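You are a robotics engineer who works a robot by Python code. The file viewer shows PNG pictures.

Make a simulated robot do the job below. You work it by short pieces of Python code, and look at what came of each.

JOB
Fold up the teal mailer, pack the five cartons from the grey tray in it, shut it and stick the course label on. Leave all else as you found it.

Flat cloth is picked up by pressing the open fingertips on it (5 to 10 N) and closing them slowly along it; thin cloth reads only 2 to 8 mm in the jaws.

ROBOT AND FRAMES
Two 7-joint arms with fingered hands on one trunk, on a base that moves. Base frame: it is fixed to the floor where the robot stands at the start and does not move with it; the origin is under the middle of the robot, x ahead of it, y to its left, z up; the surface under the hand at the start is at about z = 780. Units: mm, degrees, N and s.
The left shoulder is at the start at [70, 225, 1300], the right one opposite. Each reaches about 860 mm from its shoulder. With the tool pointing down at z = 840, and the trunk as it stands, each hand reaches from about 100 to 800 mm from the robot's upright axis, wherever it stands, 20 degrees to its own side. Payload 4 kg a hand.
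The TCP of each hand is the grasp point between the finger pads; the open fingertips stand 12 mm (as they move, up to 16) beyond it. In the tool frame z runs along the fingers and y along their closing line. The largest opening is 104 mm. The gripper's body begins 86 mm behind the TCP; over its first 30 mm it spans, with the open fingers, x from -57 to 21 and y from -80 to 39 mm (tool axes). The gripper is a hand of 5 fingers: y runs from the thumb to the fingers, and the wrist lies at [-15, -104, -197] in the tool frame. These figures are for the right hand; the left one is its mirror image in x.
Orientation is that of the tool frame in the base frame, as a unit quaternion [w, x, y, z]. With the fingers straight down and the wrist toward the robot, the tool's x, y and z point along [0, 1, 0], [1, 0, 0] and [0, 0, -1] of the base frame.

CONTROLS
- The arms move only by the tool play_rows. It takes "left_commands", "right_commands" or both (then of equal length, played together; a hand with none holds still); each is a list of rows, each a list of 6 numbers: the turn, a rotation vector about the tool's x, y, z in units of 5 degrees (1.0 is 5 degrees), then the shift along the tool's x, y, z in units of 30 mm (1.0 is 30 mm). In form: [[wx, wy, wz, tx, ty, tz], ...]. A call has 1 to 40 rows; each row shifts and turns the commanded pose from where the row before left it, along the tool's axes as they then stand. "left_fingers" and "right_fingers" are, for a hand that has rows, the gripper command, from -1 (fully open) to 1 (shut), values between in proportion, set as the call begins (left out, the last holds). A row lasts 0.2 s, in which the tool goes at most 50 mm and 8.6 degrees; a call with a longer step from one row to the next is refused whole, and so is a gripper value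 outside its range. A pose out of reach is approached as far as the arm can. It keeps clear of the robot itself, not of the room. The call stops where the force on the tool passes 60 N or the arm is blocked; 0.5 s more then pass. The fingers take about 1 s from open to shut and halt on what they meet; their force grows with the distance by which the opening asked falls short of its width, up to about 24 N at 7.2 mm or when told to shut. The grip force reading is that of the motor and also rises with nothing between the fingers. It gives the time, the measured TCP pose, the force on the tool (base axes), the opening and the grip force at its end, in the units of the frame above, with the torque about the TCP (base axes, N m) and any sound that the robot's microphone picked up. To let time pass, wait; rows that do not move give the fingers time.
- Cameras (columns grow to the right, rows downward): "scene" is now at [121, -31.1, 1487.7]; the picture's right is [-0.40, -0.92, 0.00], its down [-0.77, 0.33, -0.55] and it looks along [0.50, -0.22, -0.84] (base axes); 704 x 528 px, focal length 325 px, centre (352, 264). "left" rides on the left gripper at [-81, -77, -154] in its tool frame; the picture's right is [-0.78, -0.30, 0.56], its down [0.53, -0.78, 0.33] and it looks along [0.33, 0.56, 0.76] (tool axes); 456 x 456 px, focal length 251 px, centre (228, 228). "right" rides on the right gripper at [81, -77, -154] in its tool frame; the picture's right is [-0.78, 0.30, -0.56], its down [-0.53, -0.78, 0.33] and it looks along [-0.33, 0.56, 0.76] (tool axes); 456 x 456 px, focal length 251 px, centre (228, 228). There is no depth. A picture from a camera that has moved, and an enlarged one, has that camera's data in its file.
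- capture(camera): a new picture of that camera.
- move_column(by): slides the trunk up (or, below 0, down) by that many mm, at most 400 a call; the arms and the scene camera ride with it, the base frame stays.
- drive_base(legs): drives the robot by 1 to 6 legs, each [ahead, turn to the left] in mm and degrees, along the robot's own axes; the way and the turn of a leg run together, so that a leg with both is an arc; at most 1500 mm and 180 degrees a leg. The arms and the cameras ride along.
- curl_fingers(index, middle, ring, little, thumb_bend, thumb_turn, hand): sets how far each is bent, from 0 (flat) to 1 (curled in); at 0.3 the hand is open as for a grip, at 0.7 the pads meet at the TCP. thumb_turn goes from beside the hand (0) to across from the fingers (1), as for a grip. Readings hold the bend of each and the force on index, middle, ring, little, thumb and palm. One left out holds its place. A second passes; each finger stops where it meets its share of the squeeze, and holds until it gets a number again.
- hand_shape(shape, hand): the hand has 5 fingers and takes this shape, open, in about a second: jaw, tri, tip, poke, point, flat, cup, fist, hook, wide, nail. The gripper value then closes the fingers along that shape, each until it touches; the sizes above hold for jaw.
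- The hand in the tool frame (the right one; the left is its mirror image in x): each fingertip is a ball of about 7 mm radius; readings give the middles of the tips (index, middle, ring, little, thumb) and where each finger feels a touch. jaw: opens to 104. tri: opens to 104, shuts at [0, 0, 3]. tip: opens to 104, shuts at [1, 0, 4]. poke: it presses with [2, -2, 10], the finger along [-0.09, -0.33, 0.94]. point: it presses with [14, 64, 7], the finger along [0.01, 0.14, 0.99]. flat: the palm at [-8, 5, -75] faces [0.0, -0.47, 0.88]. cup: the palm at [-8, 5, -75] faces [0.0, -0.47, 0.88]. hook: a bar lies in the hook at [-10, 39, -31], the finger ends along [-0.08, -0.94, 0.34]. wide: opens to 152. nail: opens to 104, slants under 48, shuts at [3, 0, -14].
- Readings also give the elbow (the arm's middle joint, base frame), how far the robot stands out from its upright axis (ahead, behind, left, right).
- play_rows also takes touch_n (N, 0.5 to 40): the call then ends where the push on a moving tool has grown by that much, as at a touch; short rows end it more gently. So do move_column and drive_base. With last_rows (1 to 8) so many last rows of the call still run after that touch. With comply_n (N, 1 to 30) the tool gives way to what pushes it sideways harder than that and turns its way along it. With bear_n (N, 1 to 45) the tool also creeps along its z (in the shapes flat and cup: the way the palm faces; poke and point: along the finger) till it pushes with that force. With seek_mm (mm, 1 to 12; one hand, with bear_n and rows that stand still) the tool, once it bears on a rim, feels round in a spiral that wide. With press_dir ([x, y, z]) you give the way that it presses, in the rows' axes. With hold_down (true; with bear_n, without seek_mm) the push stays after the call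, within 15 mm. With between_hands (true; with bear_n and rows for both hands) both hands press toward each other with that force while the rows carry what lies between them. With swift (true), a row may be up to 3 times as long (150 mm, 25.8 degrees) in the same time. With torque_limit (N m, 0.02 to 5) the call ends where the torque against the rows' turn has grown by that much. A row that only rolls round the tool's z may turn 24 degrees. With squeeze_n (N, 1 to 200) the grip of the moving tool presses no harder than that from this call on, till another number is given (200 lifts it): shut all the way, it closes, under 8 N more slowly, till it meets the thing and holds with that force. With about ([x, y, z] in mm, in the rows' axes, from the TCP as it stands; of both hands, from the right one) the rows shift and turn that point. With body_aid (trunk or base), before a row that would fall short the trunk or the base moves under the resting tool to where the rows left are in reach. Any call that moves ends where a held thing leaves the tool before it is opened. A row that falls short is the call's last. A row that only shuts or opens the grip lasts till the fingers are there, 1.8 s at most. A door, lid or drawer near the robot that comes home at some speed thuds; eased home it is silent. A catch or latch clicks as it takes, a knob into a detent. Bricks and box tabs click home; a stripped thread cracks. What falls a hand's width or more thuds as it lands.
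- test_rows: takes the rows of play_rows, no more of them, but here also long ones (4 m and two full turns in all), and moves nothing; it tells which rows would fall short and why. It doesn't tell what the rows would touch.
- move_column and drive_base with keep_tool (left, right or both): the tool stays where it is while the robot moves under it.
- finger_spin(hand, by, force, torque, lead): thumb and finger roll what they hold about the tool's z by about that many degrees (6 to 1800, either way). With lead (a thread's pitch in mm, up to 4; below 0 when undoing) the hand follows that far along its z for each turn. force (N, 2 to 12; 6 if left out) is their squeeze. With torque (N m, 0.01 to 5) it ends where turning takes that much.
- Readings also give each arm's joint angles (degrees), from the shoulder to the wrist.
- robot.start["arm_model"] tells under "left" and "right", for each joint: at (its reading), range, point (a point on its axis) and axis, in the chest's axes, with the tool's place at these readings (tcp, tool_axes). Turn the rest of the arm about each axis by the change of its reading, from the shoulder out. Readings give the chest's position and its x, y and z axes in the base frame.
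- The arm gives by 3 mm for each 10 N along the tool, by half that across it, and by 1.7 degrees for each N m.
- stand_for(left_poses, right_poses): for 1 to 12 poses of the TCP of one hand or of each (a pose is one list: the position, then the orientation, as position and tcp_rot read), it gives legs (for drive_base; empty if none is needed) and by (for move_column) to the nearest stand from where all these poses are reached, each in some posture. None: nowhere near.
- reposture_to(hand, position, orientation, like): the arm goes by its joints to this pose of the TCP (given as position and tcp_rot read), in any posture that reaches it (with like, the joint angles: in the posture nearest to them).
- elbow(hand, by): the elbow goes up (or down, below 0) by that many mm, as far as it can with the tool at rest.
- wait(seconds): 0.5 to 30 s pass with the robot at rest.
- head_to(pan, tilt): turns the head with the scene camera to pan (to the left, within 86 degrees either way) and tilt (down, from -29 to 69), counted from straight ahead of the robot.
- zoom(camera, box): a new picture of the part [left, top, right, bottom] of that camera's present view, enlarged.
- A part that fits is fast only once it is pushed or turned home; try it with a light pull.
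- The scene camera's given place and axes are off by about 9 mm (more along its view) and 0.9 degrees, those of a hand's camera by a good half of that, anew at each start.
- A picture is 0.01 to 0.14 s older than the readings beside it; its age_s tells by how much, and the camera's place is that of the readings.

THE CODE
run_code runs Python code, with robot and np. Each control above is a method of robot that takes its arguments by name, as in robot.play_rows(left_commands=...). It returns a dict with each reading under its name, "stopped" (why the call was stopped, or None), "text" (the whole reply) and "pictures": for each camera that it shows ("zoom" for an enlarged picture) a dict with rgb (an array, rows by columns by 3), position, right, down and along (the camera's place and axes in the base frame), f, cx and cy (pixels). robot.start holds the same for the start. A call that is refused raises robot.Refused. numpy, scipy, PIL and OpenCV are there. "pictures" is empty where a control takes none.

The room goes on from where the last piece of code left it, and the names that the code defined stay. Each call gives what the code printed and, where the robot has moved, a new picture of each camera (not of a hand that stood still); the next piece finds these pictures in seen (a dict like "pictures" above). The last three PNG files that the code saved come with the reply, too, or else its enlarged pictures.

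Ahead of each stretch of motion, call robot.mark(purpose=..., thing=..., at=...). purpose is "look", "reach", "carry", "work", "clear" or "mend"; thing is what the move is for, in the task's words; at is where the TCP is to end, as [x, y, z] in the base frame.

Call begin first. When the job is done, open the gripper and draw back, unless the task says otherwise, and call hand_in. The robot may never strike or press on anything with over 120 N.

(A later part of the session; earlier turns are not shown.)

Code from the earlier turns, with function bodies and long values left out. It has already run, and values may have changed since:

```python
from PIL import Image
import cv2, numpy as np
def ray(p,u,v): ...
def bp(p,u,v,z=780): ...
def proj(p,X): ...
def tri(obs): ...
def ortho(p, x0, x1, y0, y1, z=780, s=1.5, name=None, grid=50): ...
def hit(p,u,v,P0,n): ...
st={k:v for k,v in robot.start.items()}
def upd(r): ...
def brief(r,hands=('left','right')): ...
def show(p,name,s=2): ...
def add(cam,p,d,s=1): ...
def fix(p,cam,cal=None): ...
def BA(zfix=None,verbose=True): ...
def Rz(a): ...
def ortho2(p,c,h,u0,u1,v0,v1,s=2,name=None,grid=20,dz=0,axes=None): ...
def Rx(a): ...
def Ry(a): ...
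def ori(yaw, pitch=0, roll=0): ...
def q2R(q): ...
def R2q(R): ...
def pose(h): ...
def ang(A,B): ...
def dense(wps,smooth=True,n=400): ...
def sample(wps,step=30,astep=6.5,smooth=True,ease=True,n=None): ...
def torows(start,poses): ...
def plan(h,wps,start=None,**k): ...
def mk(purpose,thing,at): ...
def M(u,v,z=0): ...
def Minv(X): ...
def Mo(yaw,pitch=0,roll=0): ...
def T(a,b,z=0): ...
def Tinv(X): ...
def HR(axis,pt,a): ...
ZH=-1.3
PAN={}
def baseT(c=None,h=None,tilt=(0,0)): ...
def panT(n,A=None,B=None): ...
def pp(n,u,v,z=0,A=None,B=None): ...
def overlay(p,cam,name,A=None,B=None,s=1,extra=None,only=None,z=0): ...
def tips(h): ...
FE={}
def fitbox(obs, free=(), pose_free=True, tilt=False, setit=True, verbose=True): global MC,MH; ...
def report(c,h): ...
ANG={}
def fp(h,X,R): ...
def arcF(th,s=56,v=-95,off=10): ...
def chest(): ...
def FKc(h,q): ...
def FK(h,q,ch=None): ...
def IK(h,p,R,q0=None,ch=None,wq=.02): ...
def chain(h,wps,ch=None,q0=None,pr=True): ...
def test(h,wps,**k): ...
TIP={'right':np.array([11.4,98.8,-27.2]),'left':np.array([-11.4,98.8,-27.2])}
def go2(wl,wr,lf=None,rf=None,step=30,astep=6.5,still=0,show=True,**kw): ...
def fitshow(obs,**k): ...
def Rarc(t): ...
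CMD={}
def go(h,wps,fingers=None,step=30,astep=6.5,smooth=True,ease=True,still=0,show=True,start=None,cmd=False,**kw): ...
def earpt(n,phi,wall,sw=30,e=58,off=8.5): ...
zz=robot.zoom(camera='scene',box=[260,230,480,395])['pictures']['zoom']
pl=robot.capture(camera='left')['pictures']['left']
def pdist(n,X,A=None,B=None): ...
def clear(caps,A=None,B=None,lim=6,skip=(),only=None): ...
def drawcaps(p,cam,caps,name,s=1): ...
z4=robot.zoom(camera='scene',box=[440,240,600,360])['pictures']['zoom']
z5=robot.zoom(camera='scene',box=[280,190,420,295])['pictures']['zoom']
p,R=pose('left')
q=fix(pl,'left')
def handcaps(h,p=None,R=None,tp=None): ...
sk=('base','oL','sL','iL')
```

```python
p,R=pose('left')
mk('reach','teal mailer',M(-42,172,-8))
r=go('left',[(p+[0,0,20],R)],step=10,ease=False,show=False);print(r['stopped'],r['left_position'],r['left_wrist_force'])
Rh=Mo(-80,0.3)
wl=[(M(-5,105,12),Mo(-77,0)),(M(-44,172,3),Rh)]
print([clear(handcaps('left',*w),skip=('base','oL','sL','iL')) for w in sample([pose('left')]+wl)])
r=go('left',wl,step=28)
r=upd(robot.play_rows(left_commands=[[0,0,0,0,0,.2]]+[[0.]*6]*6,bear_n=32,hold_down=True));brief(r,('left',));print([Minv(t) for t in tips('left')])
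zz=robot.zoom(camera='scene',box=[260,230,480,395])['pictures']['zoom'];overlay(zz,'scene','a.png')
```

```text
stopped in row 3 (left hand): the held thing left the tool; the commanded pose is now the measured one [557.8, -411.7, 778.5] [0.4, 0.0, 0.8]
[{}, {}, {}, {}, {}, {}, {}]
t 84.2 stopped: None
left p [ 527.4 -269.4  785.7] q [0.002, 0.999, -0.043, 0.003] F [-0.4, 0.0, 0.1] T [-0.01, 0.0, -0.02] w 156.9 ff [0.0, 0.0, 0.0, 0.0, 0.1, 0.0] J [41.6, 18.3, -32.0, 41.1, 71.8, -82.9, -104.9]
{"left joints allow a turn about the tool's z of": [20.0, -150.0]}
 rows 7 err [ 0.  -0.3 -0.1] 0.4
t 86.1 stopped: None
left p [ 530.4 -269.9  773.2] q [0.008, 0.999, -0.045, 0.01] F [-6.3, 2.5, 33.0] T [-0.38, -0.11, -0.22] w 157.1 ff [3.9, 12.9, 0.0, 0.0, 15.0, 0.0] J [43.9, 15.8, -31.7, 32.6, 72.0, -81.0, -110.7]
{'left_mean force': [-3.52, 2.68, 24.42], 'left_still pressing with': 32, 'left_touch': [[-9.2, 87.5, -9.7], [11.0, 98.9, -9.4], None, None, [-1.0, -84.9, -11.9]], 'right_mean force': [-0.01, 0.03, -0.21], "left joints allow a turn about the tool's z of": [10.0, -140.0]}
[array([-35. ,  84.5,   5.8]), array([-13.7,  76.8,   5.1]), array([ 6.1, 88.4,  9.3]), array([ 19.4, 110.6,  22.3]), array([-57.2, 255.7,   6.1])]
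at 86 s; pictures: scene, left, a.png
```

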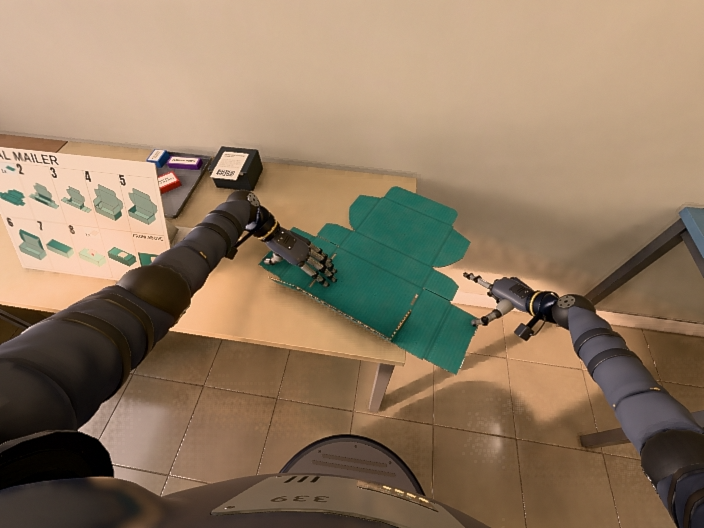

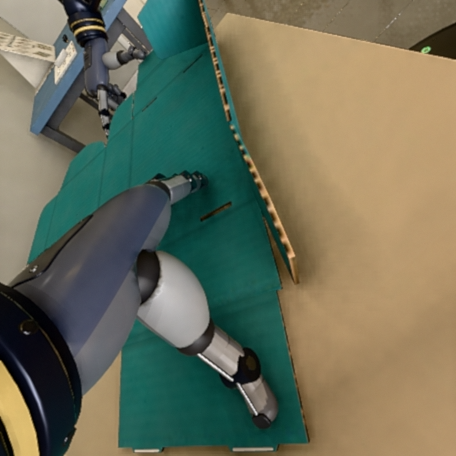

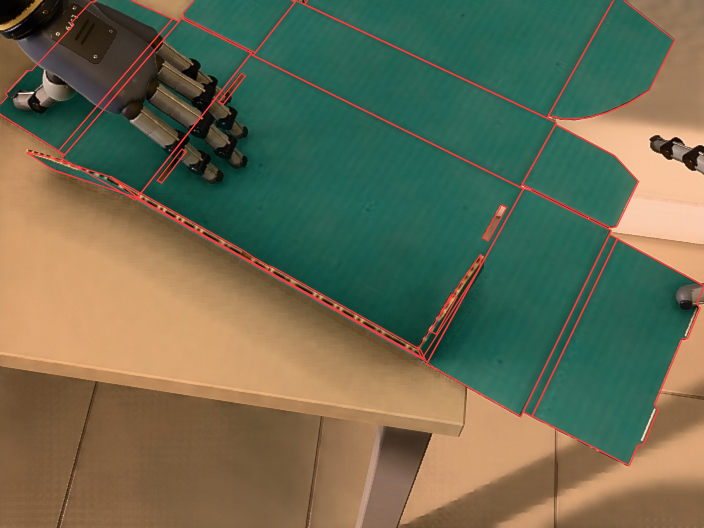

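```python
TIP['right']=np.array([12.,96.3,-25.3])
def backA(t): return dict(ANG,B=t,lid=min(t,38)*.4,dR=np.interp(t,[0,30,90],[25,25,0]))
def backpose(t,u=225,v=-102):
    X=pp('lid',u,v,-2.7-9,backA(t))
    return fp('right',X,Mo(np.interp(t,[0,30,70,140],[62,68,92,95]),np.interp(t,[0,90,140],[0,0,-8])))
win=[fp('right',M(205,-170,-30),Mo(62,0)),fp('right',M(225,-104,-28),Mo(62,0))]
ts=[0,10,25,40,55,70,85,100,115,128,140]
for w in win: print(clear(handcaps('right',*w)))
for t in ts:
    w=backpose(t);print(t,Minv(w[0]+w[1]@TIP['right']),clear(handcaps('right',*w),backA(t)),clear(handcaps('left'),backA(t),skip=('base','oL','sL','iL')))
chain('right',win+[backpose(t) for t in ts]);test('right',win+[backpose(t) for t in ts]);
```

```text
{}
{'f0p-dR': -9, 'f0m-dR': -6, 'f1p-dR': 0}
0 [ 225.  -102.   -11.7] {'f0m-lid': -5, 'f0d-lid': -6, 'f0p-dR': -8, 'f0m-dR': -9, 'f0d-dR': -7, 'f1p-dR': 2} {}
10 [ 224.3 -102.    18.5] {'f0m-lid': -5, 'f0d-lid': -7, 'f0p-dR': -6, 'f0m-dR': -9, 'f0d-dR': -8, 'f1p-dR': -2} {}
25 [ 211.2 -102.    61.8] {'f0m-lid': -4, 'f0d-lid': -7, 'f0p-dR': -6, 'f0m-dR': -9, 'f0d-dR': -8, 'f1p-dR': -2} {}
40 [ 185.7 -102.    98. ] {'f0m-lid': -4, 'f0d-lid': -5, 'f0p-dR': -10, 'f0m-dR': -9, 'f0d-dR': -5, 'f1p-dR': 0, 'palm-dR': 2} {}
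55 [ 156.5 -102.   121.6] {'f0m-lid': -1, 'f0d-lid': -1, 'f0p-dR': -3, 'f0m-dR': -2, 'f0d-dR': -1, 'palm-dR': -1} {}
70 [ 122.1 -102.   136.8] {'f0m-lid': 3, 'f0d-lid': 2, 'f0m-dR': 3, 'f0d-dR': 3} {}
85 [  85.  -102.   142.6] {'f0d-lid': 2, 'f0m-dR': 5, 'f0d-dR': 5} {}
100 [  47.6 -102.   138.6] {'f0d-lid': 2, 'f0d-dR': 6} {}
115 [  12.5 -102.   125.1] {'f0d-lid': 2} {}
128 [ -14.1 -102.   106.3] {'f0d-lid': 2} {'f3p-dL': 2, 'palm-dL': -5}
140 [ -34.4 -102.    84.1] {'f0d-lid': 2} {'f0p-dL': 4, 'f1p-dL': -4, 'f2p-dL': -10, 'f3p-dL': -8, 'f3m-dL': -5, 'f3d-dL': 5, 'palm-dL': -17}
q [ 28.  30. -37.  53.  72. -40. -49.] e 0.0 elb [ 284. -892. 1051.] wr [ 561. -829.  925.]
q [ 37.  20. -39.  40.  70. -39. -50.] e 0.0 elb [ 324. -834. 1060.] wr [ 598. -771.  927.]
q [ 36.  22. -40.  46.  67. -40. -45.] e 0.0 elb [ 321. -846. 1061.] wr [ 598. -769.  943.]
q [ 37.  25. -40.  52.  66. -44. -41.] e 0.0 elb [ 321. -863. 1067.] wr [ 603. -773.  973.]
q [ 36.  30. -40.  63.  66. -50. -37.] e 0.0 elb [ 316. -888. 1075.] wr [ 600. -775. 1017.]
q [ 37.  34. -40.  70.  69. -56. -40.] e 0.0 elb [ 315. -906. 1085.] wr [ 597. -779. 1053.]
q [ 38.  35. -40.  73.  74. -62. -47.] e 0.0 elb [ 318. -914. 1093.] wr [ 599. -782. 1076.]
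q [ 39.  36. -41.  76.  78. -67. -53.] e 0.0 elb [ 320. -918. 1098.] wr [ 597. -779. 1092.]
q [ 35.  39. -41.  85.  76. -66. -47.] e 0.0 elb [ 301. -936. 1094.] wr [ 563. -769. 1097.]
q [ 32.  41. -42.  94.  73. -66. -41.] e 0.0 elb [ 287. -947. 1091.] wr [ 531. -755. 1099.]
q [ 29.  42. -44. 100.  68. -66. -36.] e 0.0 elb [ 276. -953. 1087.] wr [ 500. -738. 1093.]
q [ 27.  42. -45. 103.  64. -66. -32.] e 0.0 elb [ 267. -953. 1081.] wr [ 478. -725. 1081.]
q [ 25.  41. -47. 104.  60. -65. -30.] e 0.0 elb [ 261. -950. 1074.] wr [ 461. -713. 1065.]
every row is in reach
at 86 s; pictures: scene
```

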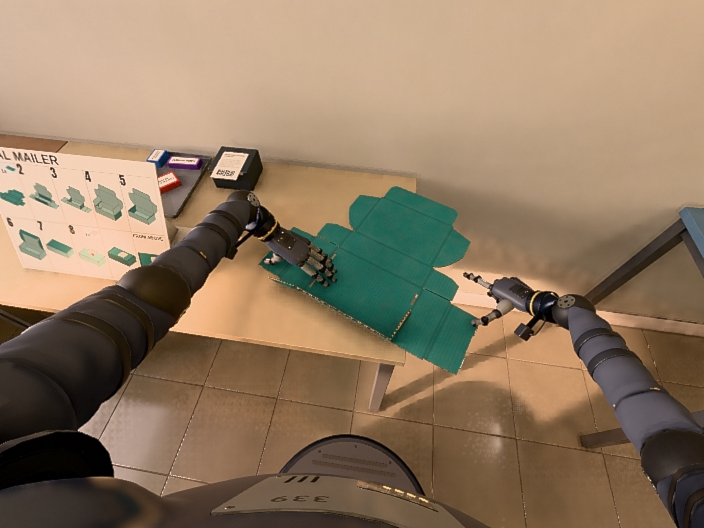

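```python
w=win+[backpose(t) for t in [5,15,27,40,55,70,85,100,118]]
mk('work','teal mailer back wall',w[-1][0])
r=go('right',w,step=24,still=3);print(r['right_fingertips'][0],Minv(tips('right')[0]),r['left_finger forces'])
zz=robot.zoom(camera='scene',box=[240,190,500,385])['pictures']['zoom']
pl=robot.capture(camera='left')['pictures']['left']
overlay(zz,'scene','a.png',A=backA(118));overlay(pl,'left','b.png',s=2,A=backA(118))
```

```text
t 91.0 stopped: None
right p [ 496.8 -645.8  888.9] q [-0.002, 0.098, 0.995, -0.034] F [1.6, 0.8, 1.6] T [0.07, -0.01, -0.12] w 139.5 ff [1.4, 0.0, 0.1, 0.0, 0.1, 0.1] J [29.6, 43.7, -45.5, 101.3, 68.5, -64.5, -34.2]
{'left_mean force': [-1.52, 1.66, 31.34], 'left_still pressing with': 32, 'left_touch': [[-5.7, 86.8, -10.6], [15.8, 99.2, -9.2], None, None, [-1.3, -85.7, -11.4]], 'right_mean force': [0.44, 0.06, 0.82], 'right_touch': [[18.3, 92.8, -15.7], None, None, None, None], "right joints allow a turn about the tool's z of": [140.0, -160.0]}
 rows 22 err [-0.4 -0.7  2.5] 0.6
[13.0, 91.9, -20.4] [   5.4 -107.7  120.2] [4.6, 11.9, 0.1, 0.0, 15.7, 0.4]
at 91 s; pictures: scene, right, left, a.png, b.png
```

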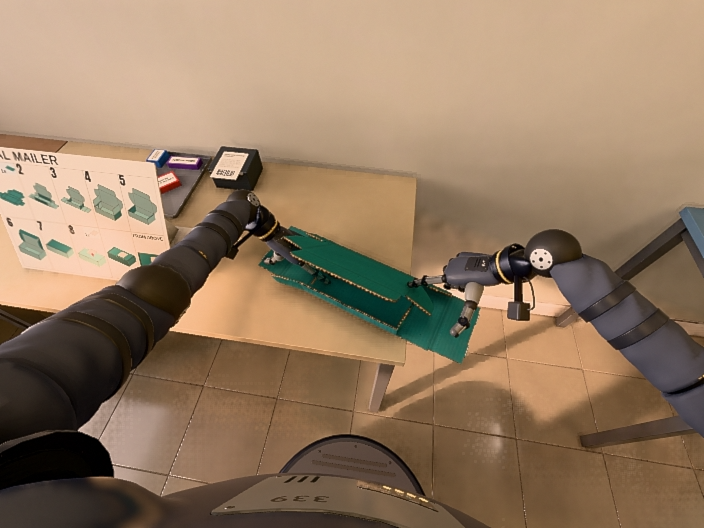

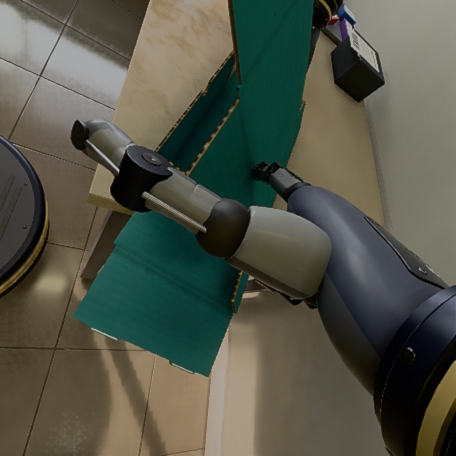

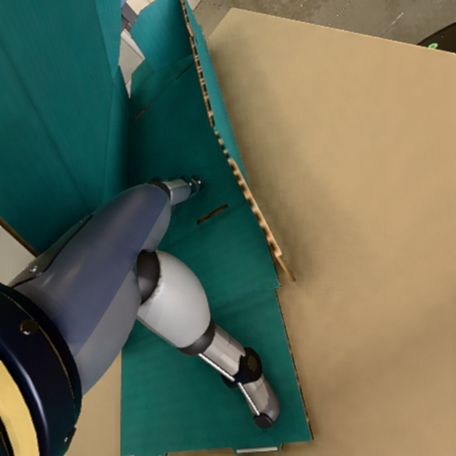

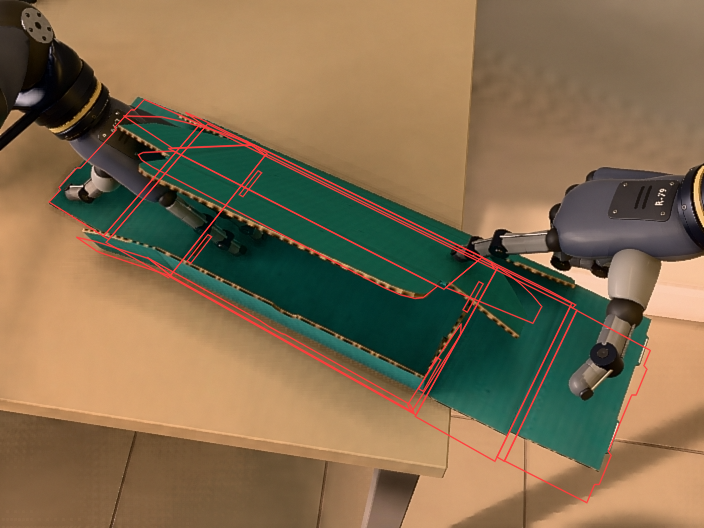

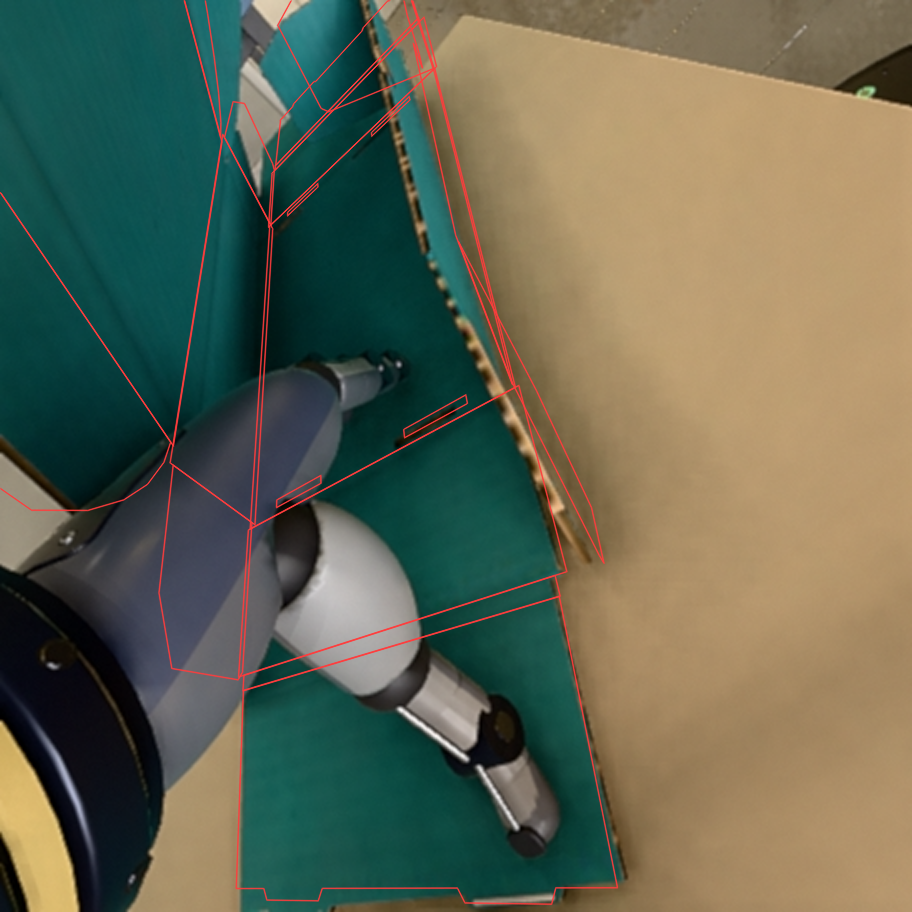

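```python
pr=seen['right']
ANG.update(B=118,lid=15,dR=10,tuck=0)
FE['tuckR2']=('tuck',377,-88);FE['tuckL2']=('tuck',377,88)
fitshow([(zz,'scene',dict(Rinner_near=(598,471),Rinner_far=(650,321),lidR=(444,287),tuckR2=(408,294),Rflap1=(517,336),Lflap1=(119,128),FwallR=(420,376),LFear1=(84,231),RBear1=(572,284)),1),
(pr,'right',dict(lidR=(240,85),Rinner_near=(75,318),Rinner_far=(209,376)),1),(pl,'left',dict(Linner_near=(626,878),LFslot_far=(397,443)),2)],free=['F','B','lid','dR','dL','tuck','eBR'])
overlay(zz,'scene','a.png');overlay(pr,'right','b.png',s=2);print(Minv(tips('right')[0]),np.linalg.inv(panT('lid'))@np.append(tips('right')[0],1))
```

```text
c [ 538.8 -445.4] h -11.86 z/tilt [782.8  -0.   -0. ] {'F': np.float64(77.1), 'B': np.float64(131.0), 'lid': np.float64(1.7), 'dR': np.float64(18.0), 'dL': np.float64(-1.5), 'tuck': np.float64(4.0), 'eBR': np.float64(-4.9)}
{'lidR': (-0.5, 6.3), 'tuckR2': (-17.2, -0.4), 'FwallR': (5.5, -0.1), 'LFear1': (-1.7, 0.4), 'RBear1': (1.9, 0.3), 'Rinner_near': (-2.6, -0.6), 'Linner_near': (0.6, 4.9)}
moved [13.7  1.3  0. ] 3.25
[ -13.9 -111.8  120.2] [ 235.5 -111.8  -11.5    1. ]
at 91 s; pictures: a.png, b.png
```

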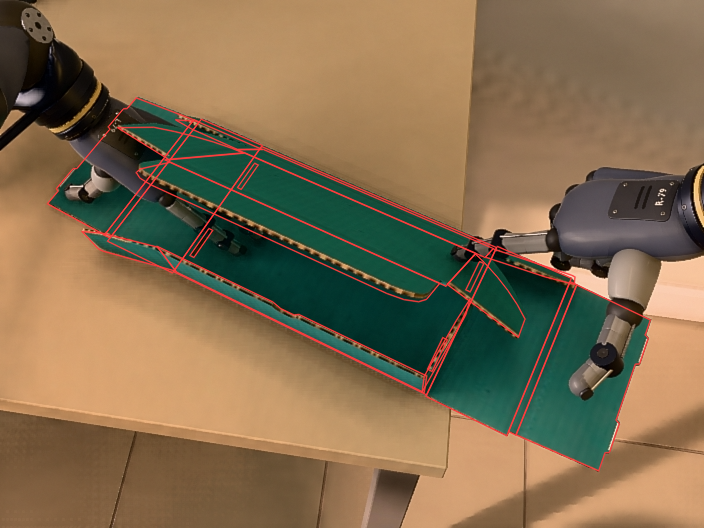

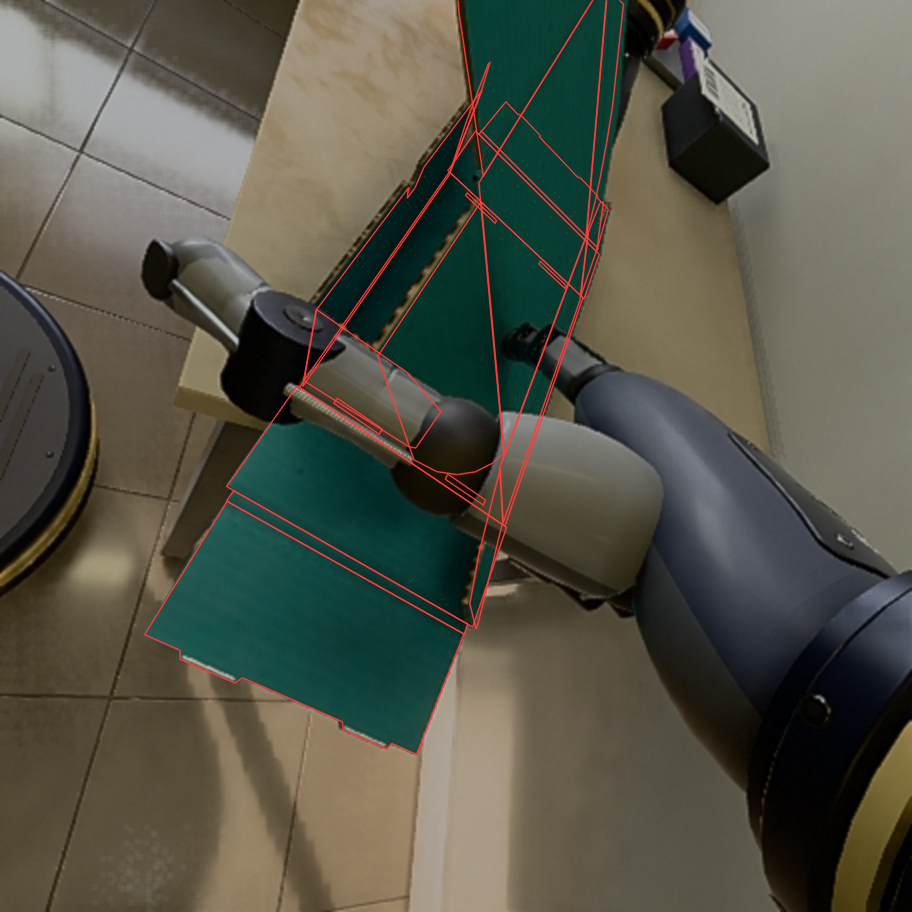

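```python
ANG.update(tuck=0)
def bp2(t,u=228,v=-98,off=6):
    return fp('right',pp('lid',u,v,-2.7-off,dict(ANG,B=t,lid=2)),Mo(92,-8))
w=[bp2(140),bp2(150)]
for t,x in zip((140,150),w): print(Minv(x[0]+x[1]@TIP['right']),clear(handcaps('right',*x),dict(ANG,B=t,lid=2)))
mk('work','teal mailer back wall',w[-1][0])
r=go('right',w,step=6,ease=False,still=2,touch_n=7,cmd=True);print(r['right_fingertips'][0],Minv(tips('right')[0]),r['left_finger forces'])
zz=robot.zoom(camera='scene',box=[240,190,500,385])['pictures']['zoom']
pr=robot.capture(camera='right')['pictures']['right']
overlay(zz,'scene','a.png',A=dict(ANG,B=148));overlay(pr,'right','b.png',s=2,A=dict(ANG,B=148))
```

```text
[-27.8 -98.   96.6] {'f0d-lid': -5, 'f0d-dR': 2}
[-43.2 -98.   76.2] {'f0d-lid': -5, 'f0m-eFR': 6, 'f0d-dR': 2}
t 93.9 stopped: stopped in row 11 (right hand): the force on the tool changed by as much as was asked; the commanded pose now lies on the row's line, as far along as the tool got
right p [ 478.4 -629.5  856.7] q [-0.004, 0.102, 0.993, -0.053] F [5.5, 1.8, 5.0] T [0.45, 0.04, -0.6] w 142.7 ff [7.0, 0.0, 0.1, 0.1, 0.1, 0.0] J [27.5, 41.1, -48.5, 100.9, 62.3, -62.8, -30.9]
{'left_mean force': [-3.0, 1.91, 32.33], 'left_still pressing with': 32, 'left_touch': [[-5.9, 87.4, -9.9], [16.6, 99.6, -9.0], None, None, [-2.8, -85.5, -12.2]], 'right_mean force': [4.36, -1.52, 6.29], 'right_touch': [[13.2, 98.3, -21.6], None, None, None, None], "right joints allow a turn about the tool's z of": [150.0, -170.0], 'stopped in row 11 (right hand)': "the force on the tool changed by as much as was asked; the commanded pose now lies on the row's line, as far along as the tool got"}
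 rows 11 err [7.1 2.4 9.4] 2.7
[11.4, 96.7, -26.3] [-32.9 -93.7  89.7] [4.9, 12.3, 0.3, 0.1, 17.8, 3.4]
at 94 s; pictures: scene, right, a.png, b.png
```

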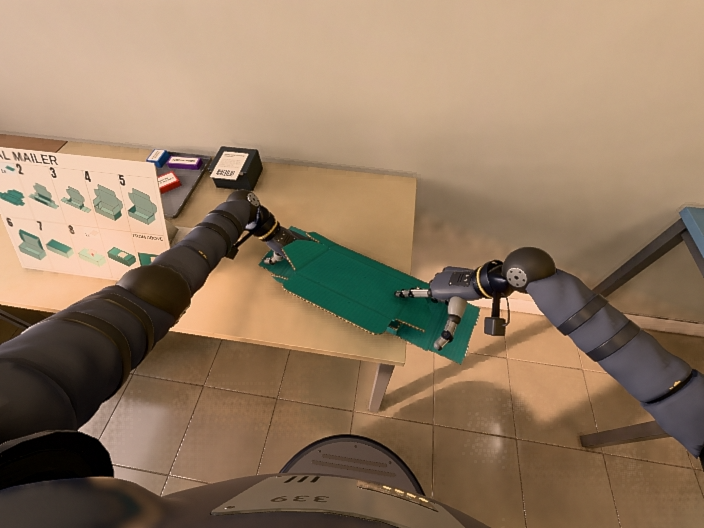

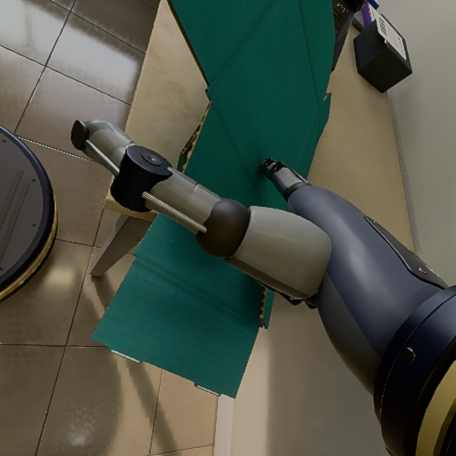

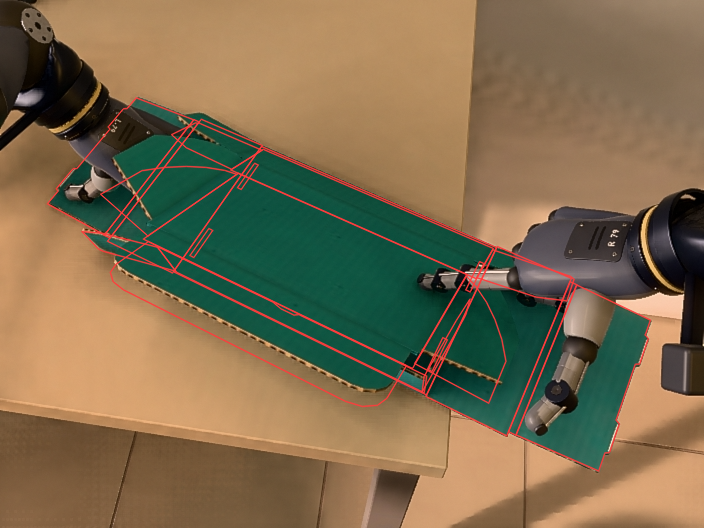

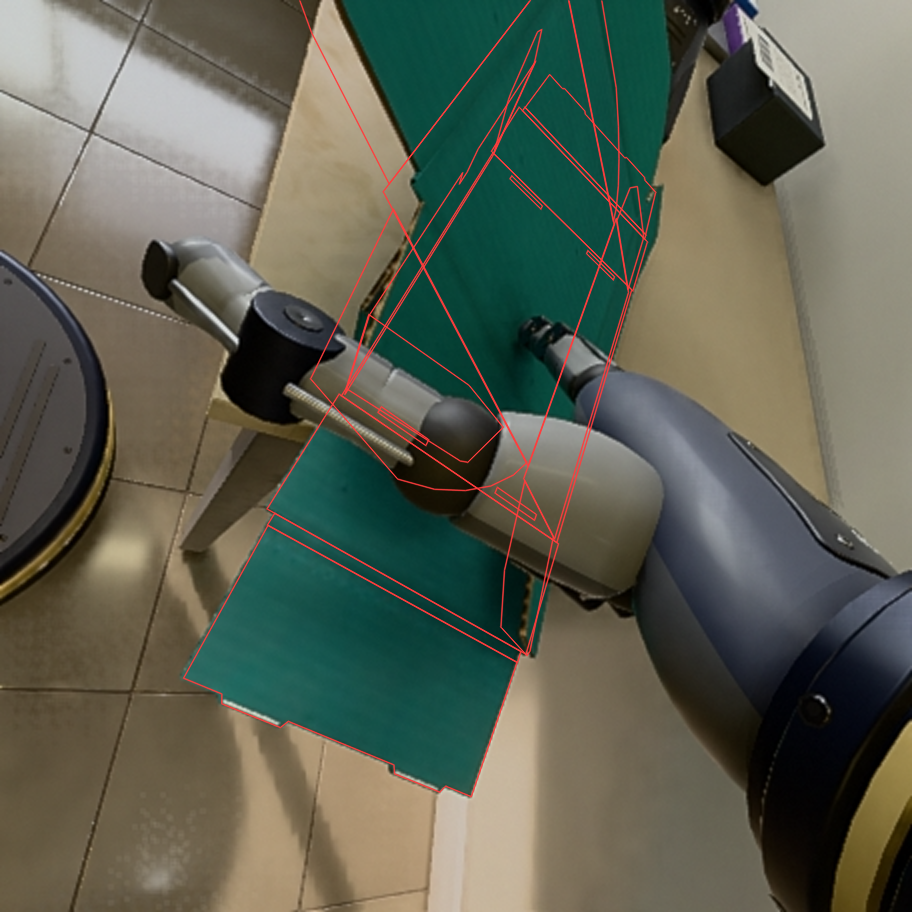

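```python
def bp3(t,u,v,R): return fp('right',pp('lid',u,v,-2.7-9,dict(ANG,B=t,lid=2)),R)
w=[bp3(135,228,-100,Mo(92,-6)),bp3(115,225,-102,Mo(92,-4)),bp3(95,215,-104,Mo(94,-4)),bp3(78,195,-108,Mo(96,-6)),bp3(64,170,-125,Mo(100,-12)),fp('right',M(128,-178,32),Mo(108,-26))]
A=dict(ANG,B=74,lid=0,dR=12,eBR=-7)
print([clear(handcaps('right',*x),A) for x in w[-3:]]);chain('right',w[-2:]);test('right',w)
mk('reach','teal mailer right back ear',w[-1][0])
r=go('right',w,step=24,still=2,start=(pose('right')[0]+[-2,0,-3],Mo(92,-8)));print(r['right_fingertips'][0],Minv(tips('right')[0]),r['left_finger forces'])
zz=robot.zoom(camera='scene',box=[240,150,500,385])['pictures']['zoom']
pr=robot.capture(camera='right')['pictures']['right']
overlay(zz,'scene','a.png',A=A);overlay(pr,'right','b.png',s=2,A=A)
```

```text
[{'f0m-lid': 0, 'f0d-lid': -7, 'f0p-dR': -4, 'f0m-dR': -7, 'f0d-dR': -7, 'palm-dR': 1}, {}, {}]
q [ 51.  25. -47.  49.  73. -74. -72.] e 0.0 elb [ 370. -850. 1118.] wr [ 661. -756. 1067.]
q [ 54.  24. -54.  44.  65. -76. -77.] e 0.0 elb [ 378. -843. 1128.] wr [ 665. -748. 1057.]
every row is in reach
t 97.7 stopped: None
right p [ 648.3 -744.5  833.2] q [0.015, -0.044, 0.976, -0.215] F [-0.3, -0.3, -0.2] T [0.0, -0.02, 0.02] w 142.0 ff [0.0, 0.1, 0.0, 0.1, 0.1, 0.0] J [53.1, 25.9, -55.1, 46.5, 67.1, -75.1, -75.8]
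{'left_mean force': [-1.83, 1.16, 31.14], 'left_still pressing with': 32, 'left_touch': [[-6.1, 86.9, -9.7], [15.8, 98.5, -9.2], None, None, [-2.0, -85.3, -11.7]], 'right_mean force': [-0.11, -0.11, -0.23], "right joints allow a turn about the tool's z of": [180.0, -20.0]}
 rows 15 err [-1.5 -2.8 -1.1] 1.5
[12.1, 95.4, -25.1] [ 128.6 -181.    32.9] [4.1, 11.1, 0.2, 0.0, 15.4, 0.0]
at 98 s; pictures: scene, right, a.png, b.png
```

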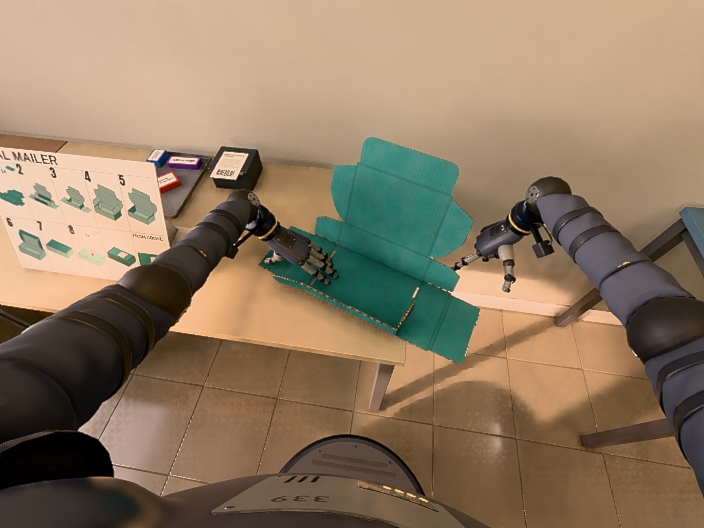

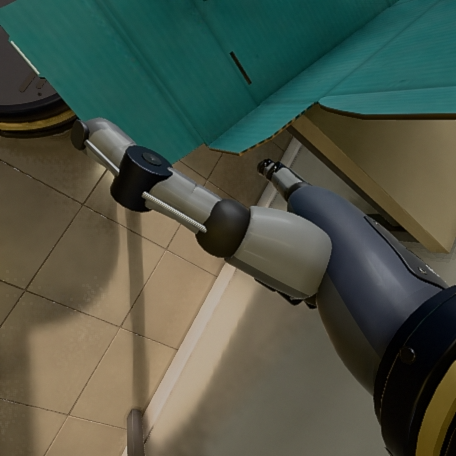

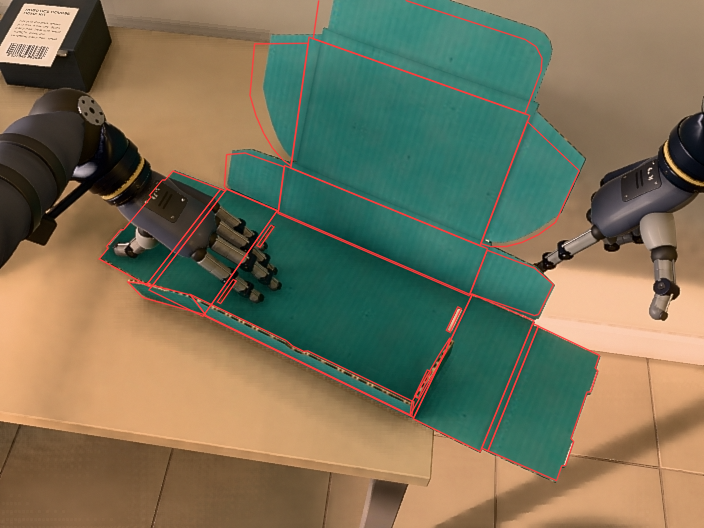

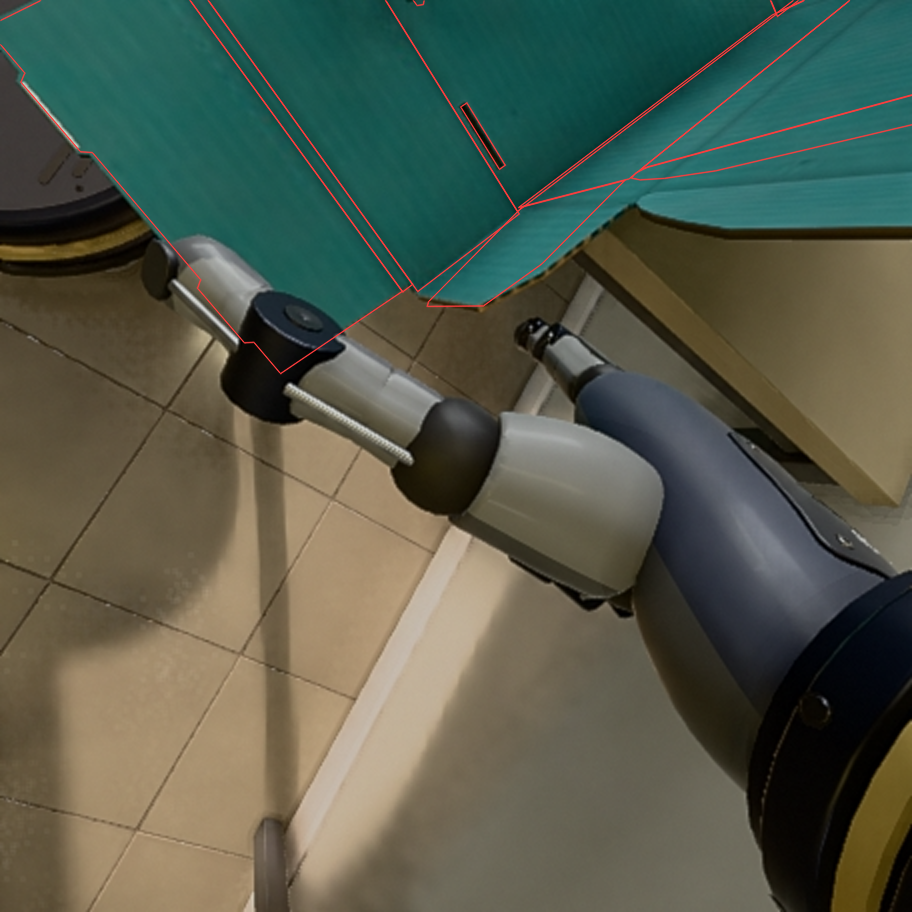

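```python
ANG.update(B=73,lid=-2,dR=0,dL=-25,eBR=-7,eBL=-7)
fitshow([(zz,'scene',dict(Rinner_near=(557,481),Rinner_far=(601,353),lidR=(538,102),lidL=(322,28),Rflap1=(586,160),Lflap1=(270,35),FwallR=(412,402),LFear1=(129,280),RBear1=(554,284),LBear1=(230,153),RFear1=(452,338),Linner_near=(101,262),RBslot_far=(460,307)),1),
(pr,'right',dict(RBslot_far=(502,167),RBslot_near=(464,104),RBear1=(484,306),RBear0=(424,298),Rflap2=(730,230),lid0R=(640,203)),2)],free=['F','B','lid','dR','dL','eBR','eBL','eFR','eFL'])
ph=[-5,15,40,65,90,112,134,156]
def earposeB(t,y0=108,y1=70,pit=-28,roll=0):
    wl=np.interp(t,[0,40,90,150],[76,80,76,70])
    return fp('right',earpt('eBR',t,wl,sw=np.interp(t,[0,90],[26,22])),Mo(np.interp(t,[0,156],[y0,y1]),pit,roll*t/156)),dict(ANG,B=wl,eBR=t)
for y1,pit,roll in((70,-28,0),(60,-28,0),(70,-20,0)):
    print(y1,pit,roll)
    for t in ph:
        w,A=earposeB(t,y1=y1,pit=pit,roll=roll);print('  ',t,Minv(w[0]+w[1]@TIP['right']),clear(handcaps('right',*w),A,lim=10))
```

```text
c [ 539.3 -445.9] h -11.93 z/tilt [782.8  -0.   -0. ] {'F': np.float64(76.6), 'B': np.float64(63.9), 'lid': np.float64(4.1), 'dR': np.float64(16.1), 'dL': np.float64(-6.6), 'eBR': np.float64(-1.6), 'eBL': np.float64(3.5), 'eFR': np.float64(84.2), 'eFL': np.float64(-8.6)}
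{'Rinner_far': (-0.8, 2.0), 'lidR': (-0.6, 2.0), 'Rflap1': (-2.3, -0.8), 'FwallR': (1.8, 0.1), 'Linner_near': (-1.0, -3.1), 'RBear1': (-0.5, 3.2), 'RBear0': (-2.1, -0.6), 'lid0R': (3.6, -1.0)}
moved [ 0.6 -0.5  0. ] -0.07
70 -28 0
   -5 [ 102.3 -179.4   20.3] {'f0p-eBR': 5, 'f0m-eBR': 0, 'f0d-eBR': 1}
   15 [  81.7 -181.1   24.6] {'f0p-eBR': 9, 'f0m-eBR': 4, 'f0d-eBR': 2}
   40 [  56.5 -173.3   27.7] {'f0m-eBR': 8, 'f0d-eBR': 2}
   65 [  39.  -156.    31.4] {'f0m-eBR': 10, 'f0d-eBR': 2}
   90 [  30.5 -132.4   34.1] {'f0d-eBR': 2, 'palm-dR': 6}
   112 [  32.4 -110.    35.9] {'f0d-eBR': 3, 'f3p-dR': 7, 'palm-dR': 5}
   134 [ 42.3 -89.3  34.9] {'f0d-eBR': 2, 'f3p-dR': 9, 'palm-dR': 9}
   156 [ 58.4 -73.5  30.5] {'f0d-eBR': 2, 'f3p-dR': 5, 'palm-dR': 5}
60 -28 0
   -5 [ 102.3 -179.4   20.3] {'f0p-eBR': 5, 'f0m-eBR': 0, 'f0d-eBR': 1}
   15 [  81.7 -181.1   24.6] {'f0p-eBR': 9, 'f0m-eBR': 3, 'f0d-eBR': 2}
   40 [  56.5 -173.3   27.7] {'f0m-eBR': 7, 'f0d-eBR': 2}
   65 [  39.  -156.    31.4] {'f0m-eBR': 10, 'f0d-eBR': 2}
   90 [  30.5 -132.4   34.1] {'f0d-eBR': 2}
   112 [  32.4 -110.    35.9] {'f0d-eBR': 3}
   134 [ 42.3 -89.3  34.9] {'f0d-eBR': 3}
   156 [ 58.4 -73.5  30.5] {'f0d-eBR': 2}
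70 -20 0
   -5 [ 102.3 -179.4   20.3] {'f0p-eBR': 6, 'f0m-eBR': 1, 'f0d-eBR': 2}
   15 [  81.7 -181.1   24.6] {'f0m-eBR': 5, 'f0d-eBR': 2}
   40 [  56.5 -173.3   27.7] {'f0m-eBR': 10, 'f0d-eBR': 2}
   65 [  39.  -156.    31.4] {'f0d-eBR': 2}
   90 [  30.5 -132.4   34.1] {'f0d-eBR': 3}
   112 [  32.4 -110.    35.9] {'f0d-eBR': 3}
   134 [ 42.3 -89.3  34.9] {'f0d-eBR': 2, 'f3p-dR': 10, 'palm-dR': 8}
   156 [ 58.4 -73.5  30.5] {'f0d-eBR': 2, 'f3p-dR': 5, 'palm-dR': 3}
at 98 s; pictures: none, as the robot has not moved
```

```python
overlay(zz,'scene','a.png');overlay(pr,'right','b.png',s=2);pl=robot.capture(camera='left')['pictures']['left'];overlay(pl,'left','c.png',s=2)
```

```text
at 98 s; pictures: a.png, b.png, c.png
```

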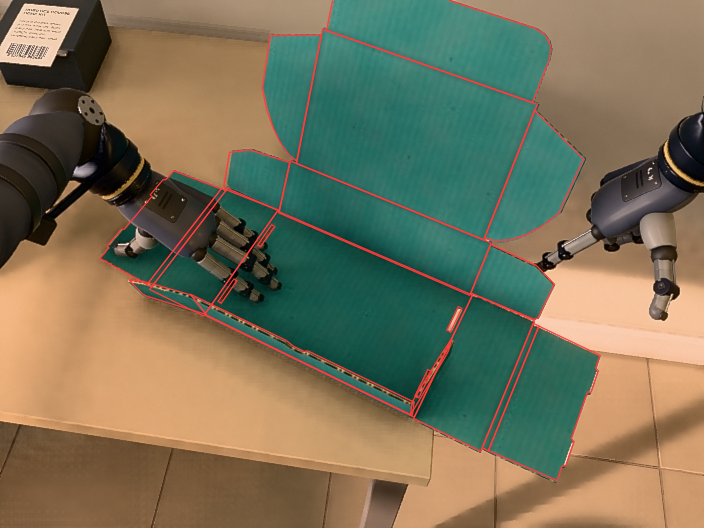

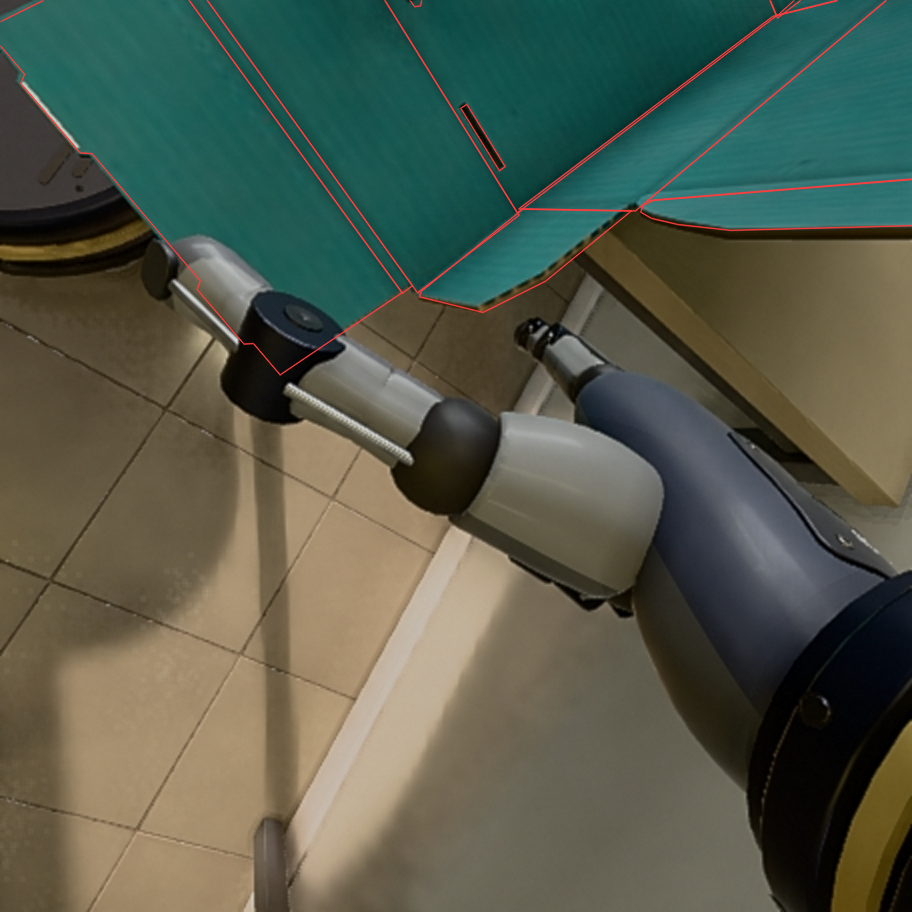

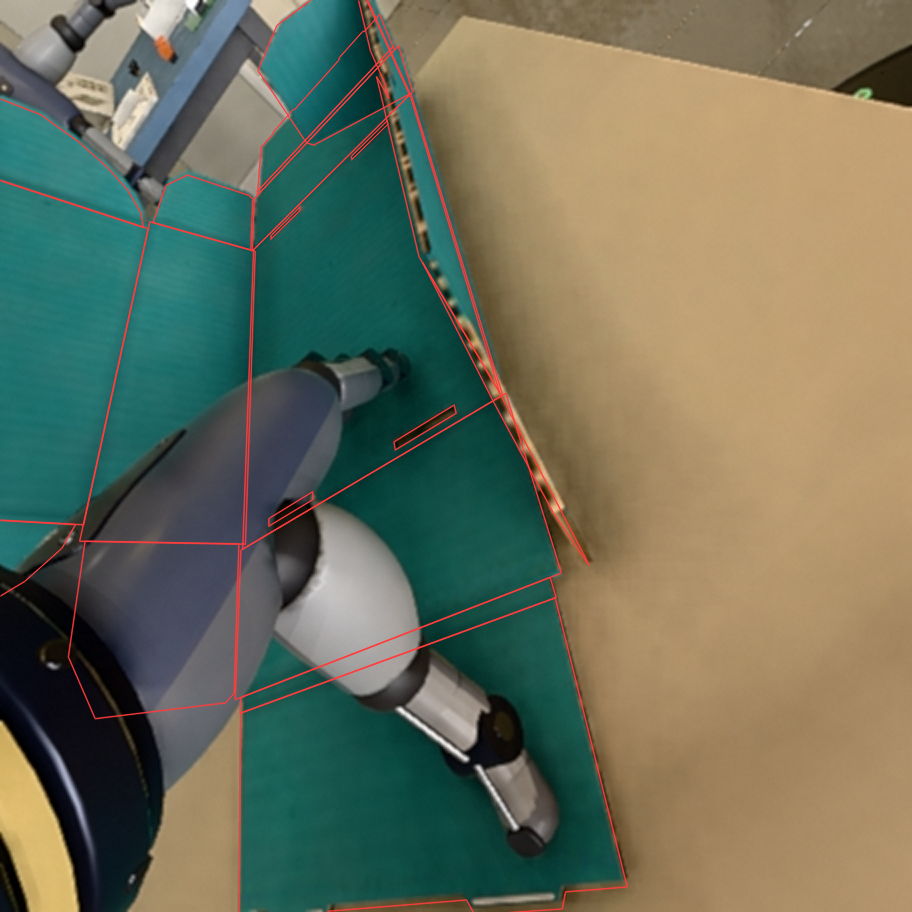

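```python
ANG.update(oR=0,sR=0,iR=0)
print('table corner in mailer frame',Minv(T(0,0)),Minv(T(200,0)))
p,R=pose('left')
mk('reach','teal mailer right side wall',M(15,-66,-8))
r=go('left',[(p+[0,0,20],R)],step=10,ease=False,show=False);print(r['stopped'],r['left_position'],r['left_wrist_force'])
Rh=Mo(-81,0.8)
wl=[(M(-12,90,14),Mo(-80,0)),(M(14,-10,14),Rh),(M(16,-64,3),Rh)]
wr=[fp('right',M(125,-235,35),Mo(100,-15)),fp('right',M(70,-295,8),Mo(92,-3)),fp('right',M(18,-288,-20),Mo(88,0))]
print([clear(handcaps('left',*w),skip=('base','oL','sL','iL')) for w in sample([pose('left')]+wl)])
print([clear(handcaps('right',*w)) for w in sample([pose('right')]+wr)])
chain('left',wl+[(M(16,-64,-10),Rh)]);chain('right',wr)
```

```text
table corner in mailer frame [-130.  -163.2   -2.8] [ 58.4 -96.   -2.8]
stopped in row 3 (left hand): the held thing left the tool; the commanded pose is now the measured one [530.2, -270.4, 777.9] [-0.3, -0.1, 0.5]
[{}, {}, {}, {}, {}, {}, {}, {}, {}, {}]
[{}, {}, {}, {}, {}, {}, {}, {}, {}, {}]
q [ 41.  12. -34.  47.  67. -79. -92.] e 0.0 elb [ 263. -226. 1064.] wr [ 565. -252.  994.]
q [ 42.   2. -37.  45.  64. -75. -86.] e 0.0 elb [ 278. -281. 1064.] wr [ 571. -352.  993.]
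q [ 41.  -3. -39.  43.  61. -71. -84.] e 0.0 elb [ 277. -311. 1061.] wr [ 562. -406.  982.]
q [ 41.  -4. -39.  38.  62. -69. -86.] e 0.0 elb [ 280. -317. 1063.] wr [ 562. -406.  969.]
q [ 44.  36. -47.  53.  77. -72. -79.] e 0.0 elb [ 340. -913. 1114.] wr [ 635. -852. 1036.]
q [ 23.  47. -35.  63.  92. -62. -86.] e 0.0 elb [ 255. -974. 1091.] wr [ 540. -942.  973.]
q [ 11.  49. -33.  72.  95. -52. -84.] e 0.0 elb [ 207. -989. 1081.] wr [ 475. -933.  935.]
at 99 s; pictures: scene, left
```

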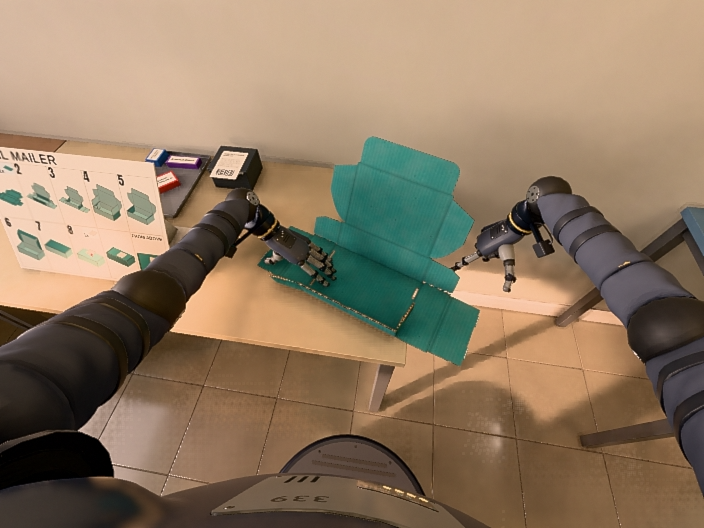

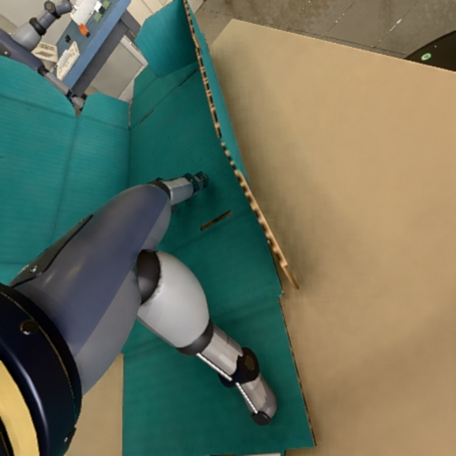

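```python
Rh=Mo(-81,3.0)
wl=[(M(-12,90,14),Mo(-80,1)),(M(14,-10,14),Rh),(M(14,-64,3),Rh)]
r=go2(wl,wr,step=28)
CMD['right']=wr[-1]
r=upd(robot.play_rows(left_commands=[[0,0,0,0,0,.2]]+[[0.]*6]*6,bear_n=17,hold_down=True));brief(r,('left',));print([Minv(t) for t in tips('left')])
zz=robot.zoom(camera='scene',box=[300,230,540,410])['pictures']['zoom'];overlay(zz,'scene','a.png')
```

```text
t 101.7 stopped: None
left p [ 539.8 -510.4  784.2] q [0.023, 0.999, -0.022, 0.002] F [-0.7, 1.1, -0.7] T [-0.03, 0.03, -0.01] w 156.7 ff [0.1, 0.0, 0.0, 0.0, 0.0, 0.1] J [40.4, -1.7, -39.9, 43.0, 64.4, -69.7, -84.7]
right p [ 486.6 -828.2  738.1] q [0.001, 0.123, 0.992, 0.002] F [0.6, -0.4, 1.2] T [-0.02, -0.01, 0.02] w 142.0 ff [0.0, 0.1, 0.1, 0.0, 0.0, 0.1] J [11.0, 48.4, -33.2, 71.5, 95.0, -52.1, -83.8]
{"left joints allow a turn about the tool's z of": [20.0, -80.0], "right joints allow a turn about the tool's z of": [30.0, -120.0]}
  left err [ 0.   1.  -1.6] 0.6
  right err [ 0.7 -0.4  0.6] 0.3
t 103.6 stopped: None
left p [ 541.3 -512.8  773.7] q [0.01, 1.0, -0.021, 0.005] F [-2.3, 0.0, 14.6] T [1.27, -0.06, 0.19] w 158.6 ff [0.0, 0.3, 0.3, 0.0, 15.3, 0.1] J [41.4, -3.4, -40.2, 38.4, 63.7, -67.6, -86.5]
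{'left_mean force': [-2.02, 0.71, 15.54], 'left_still pressing with': 17, 'left_touch': [None, [11.2, 101.1, -7.9], None, None, [-1.2, -85.0, -12.0]], 'right_mean force': [-0.07, 0.26, 0.21], "left joints allow a turn about the tool's z of": [10.0, -80.0]}
[array([  20.8, -153.3,    8.2]), array([  42.6, -162.1,    7.4]), array([  60.8, -145.6,    7.3]), array([  75.9, -126.7,   22.6]), array([ 0.8, 19.3,  5.9])]
at 104 s; pictures: scene, right, left, a.png
```

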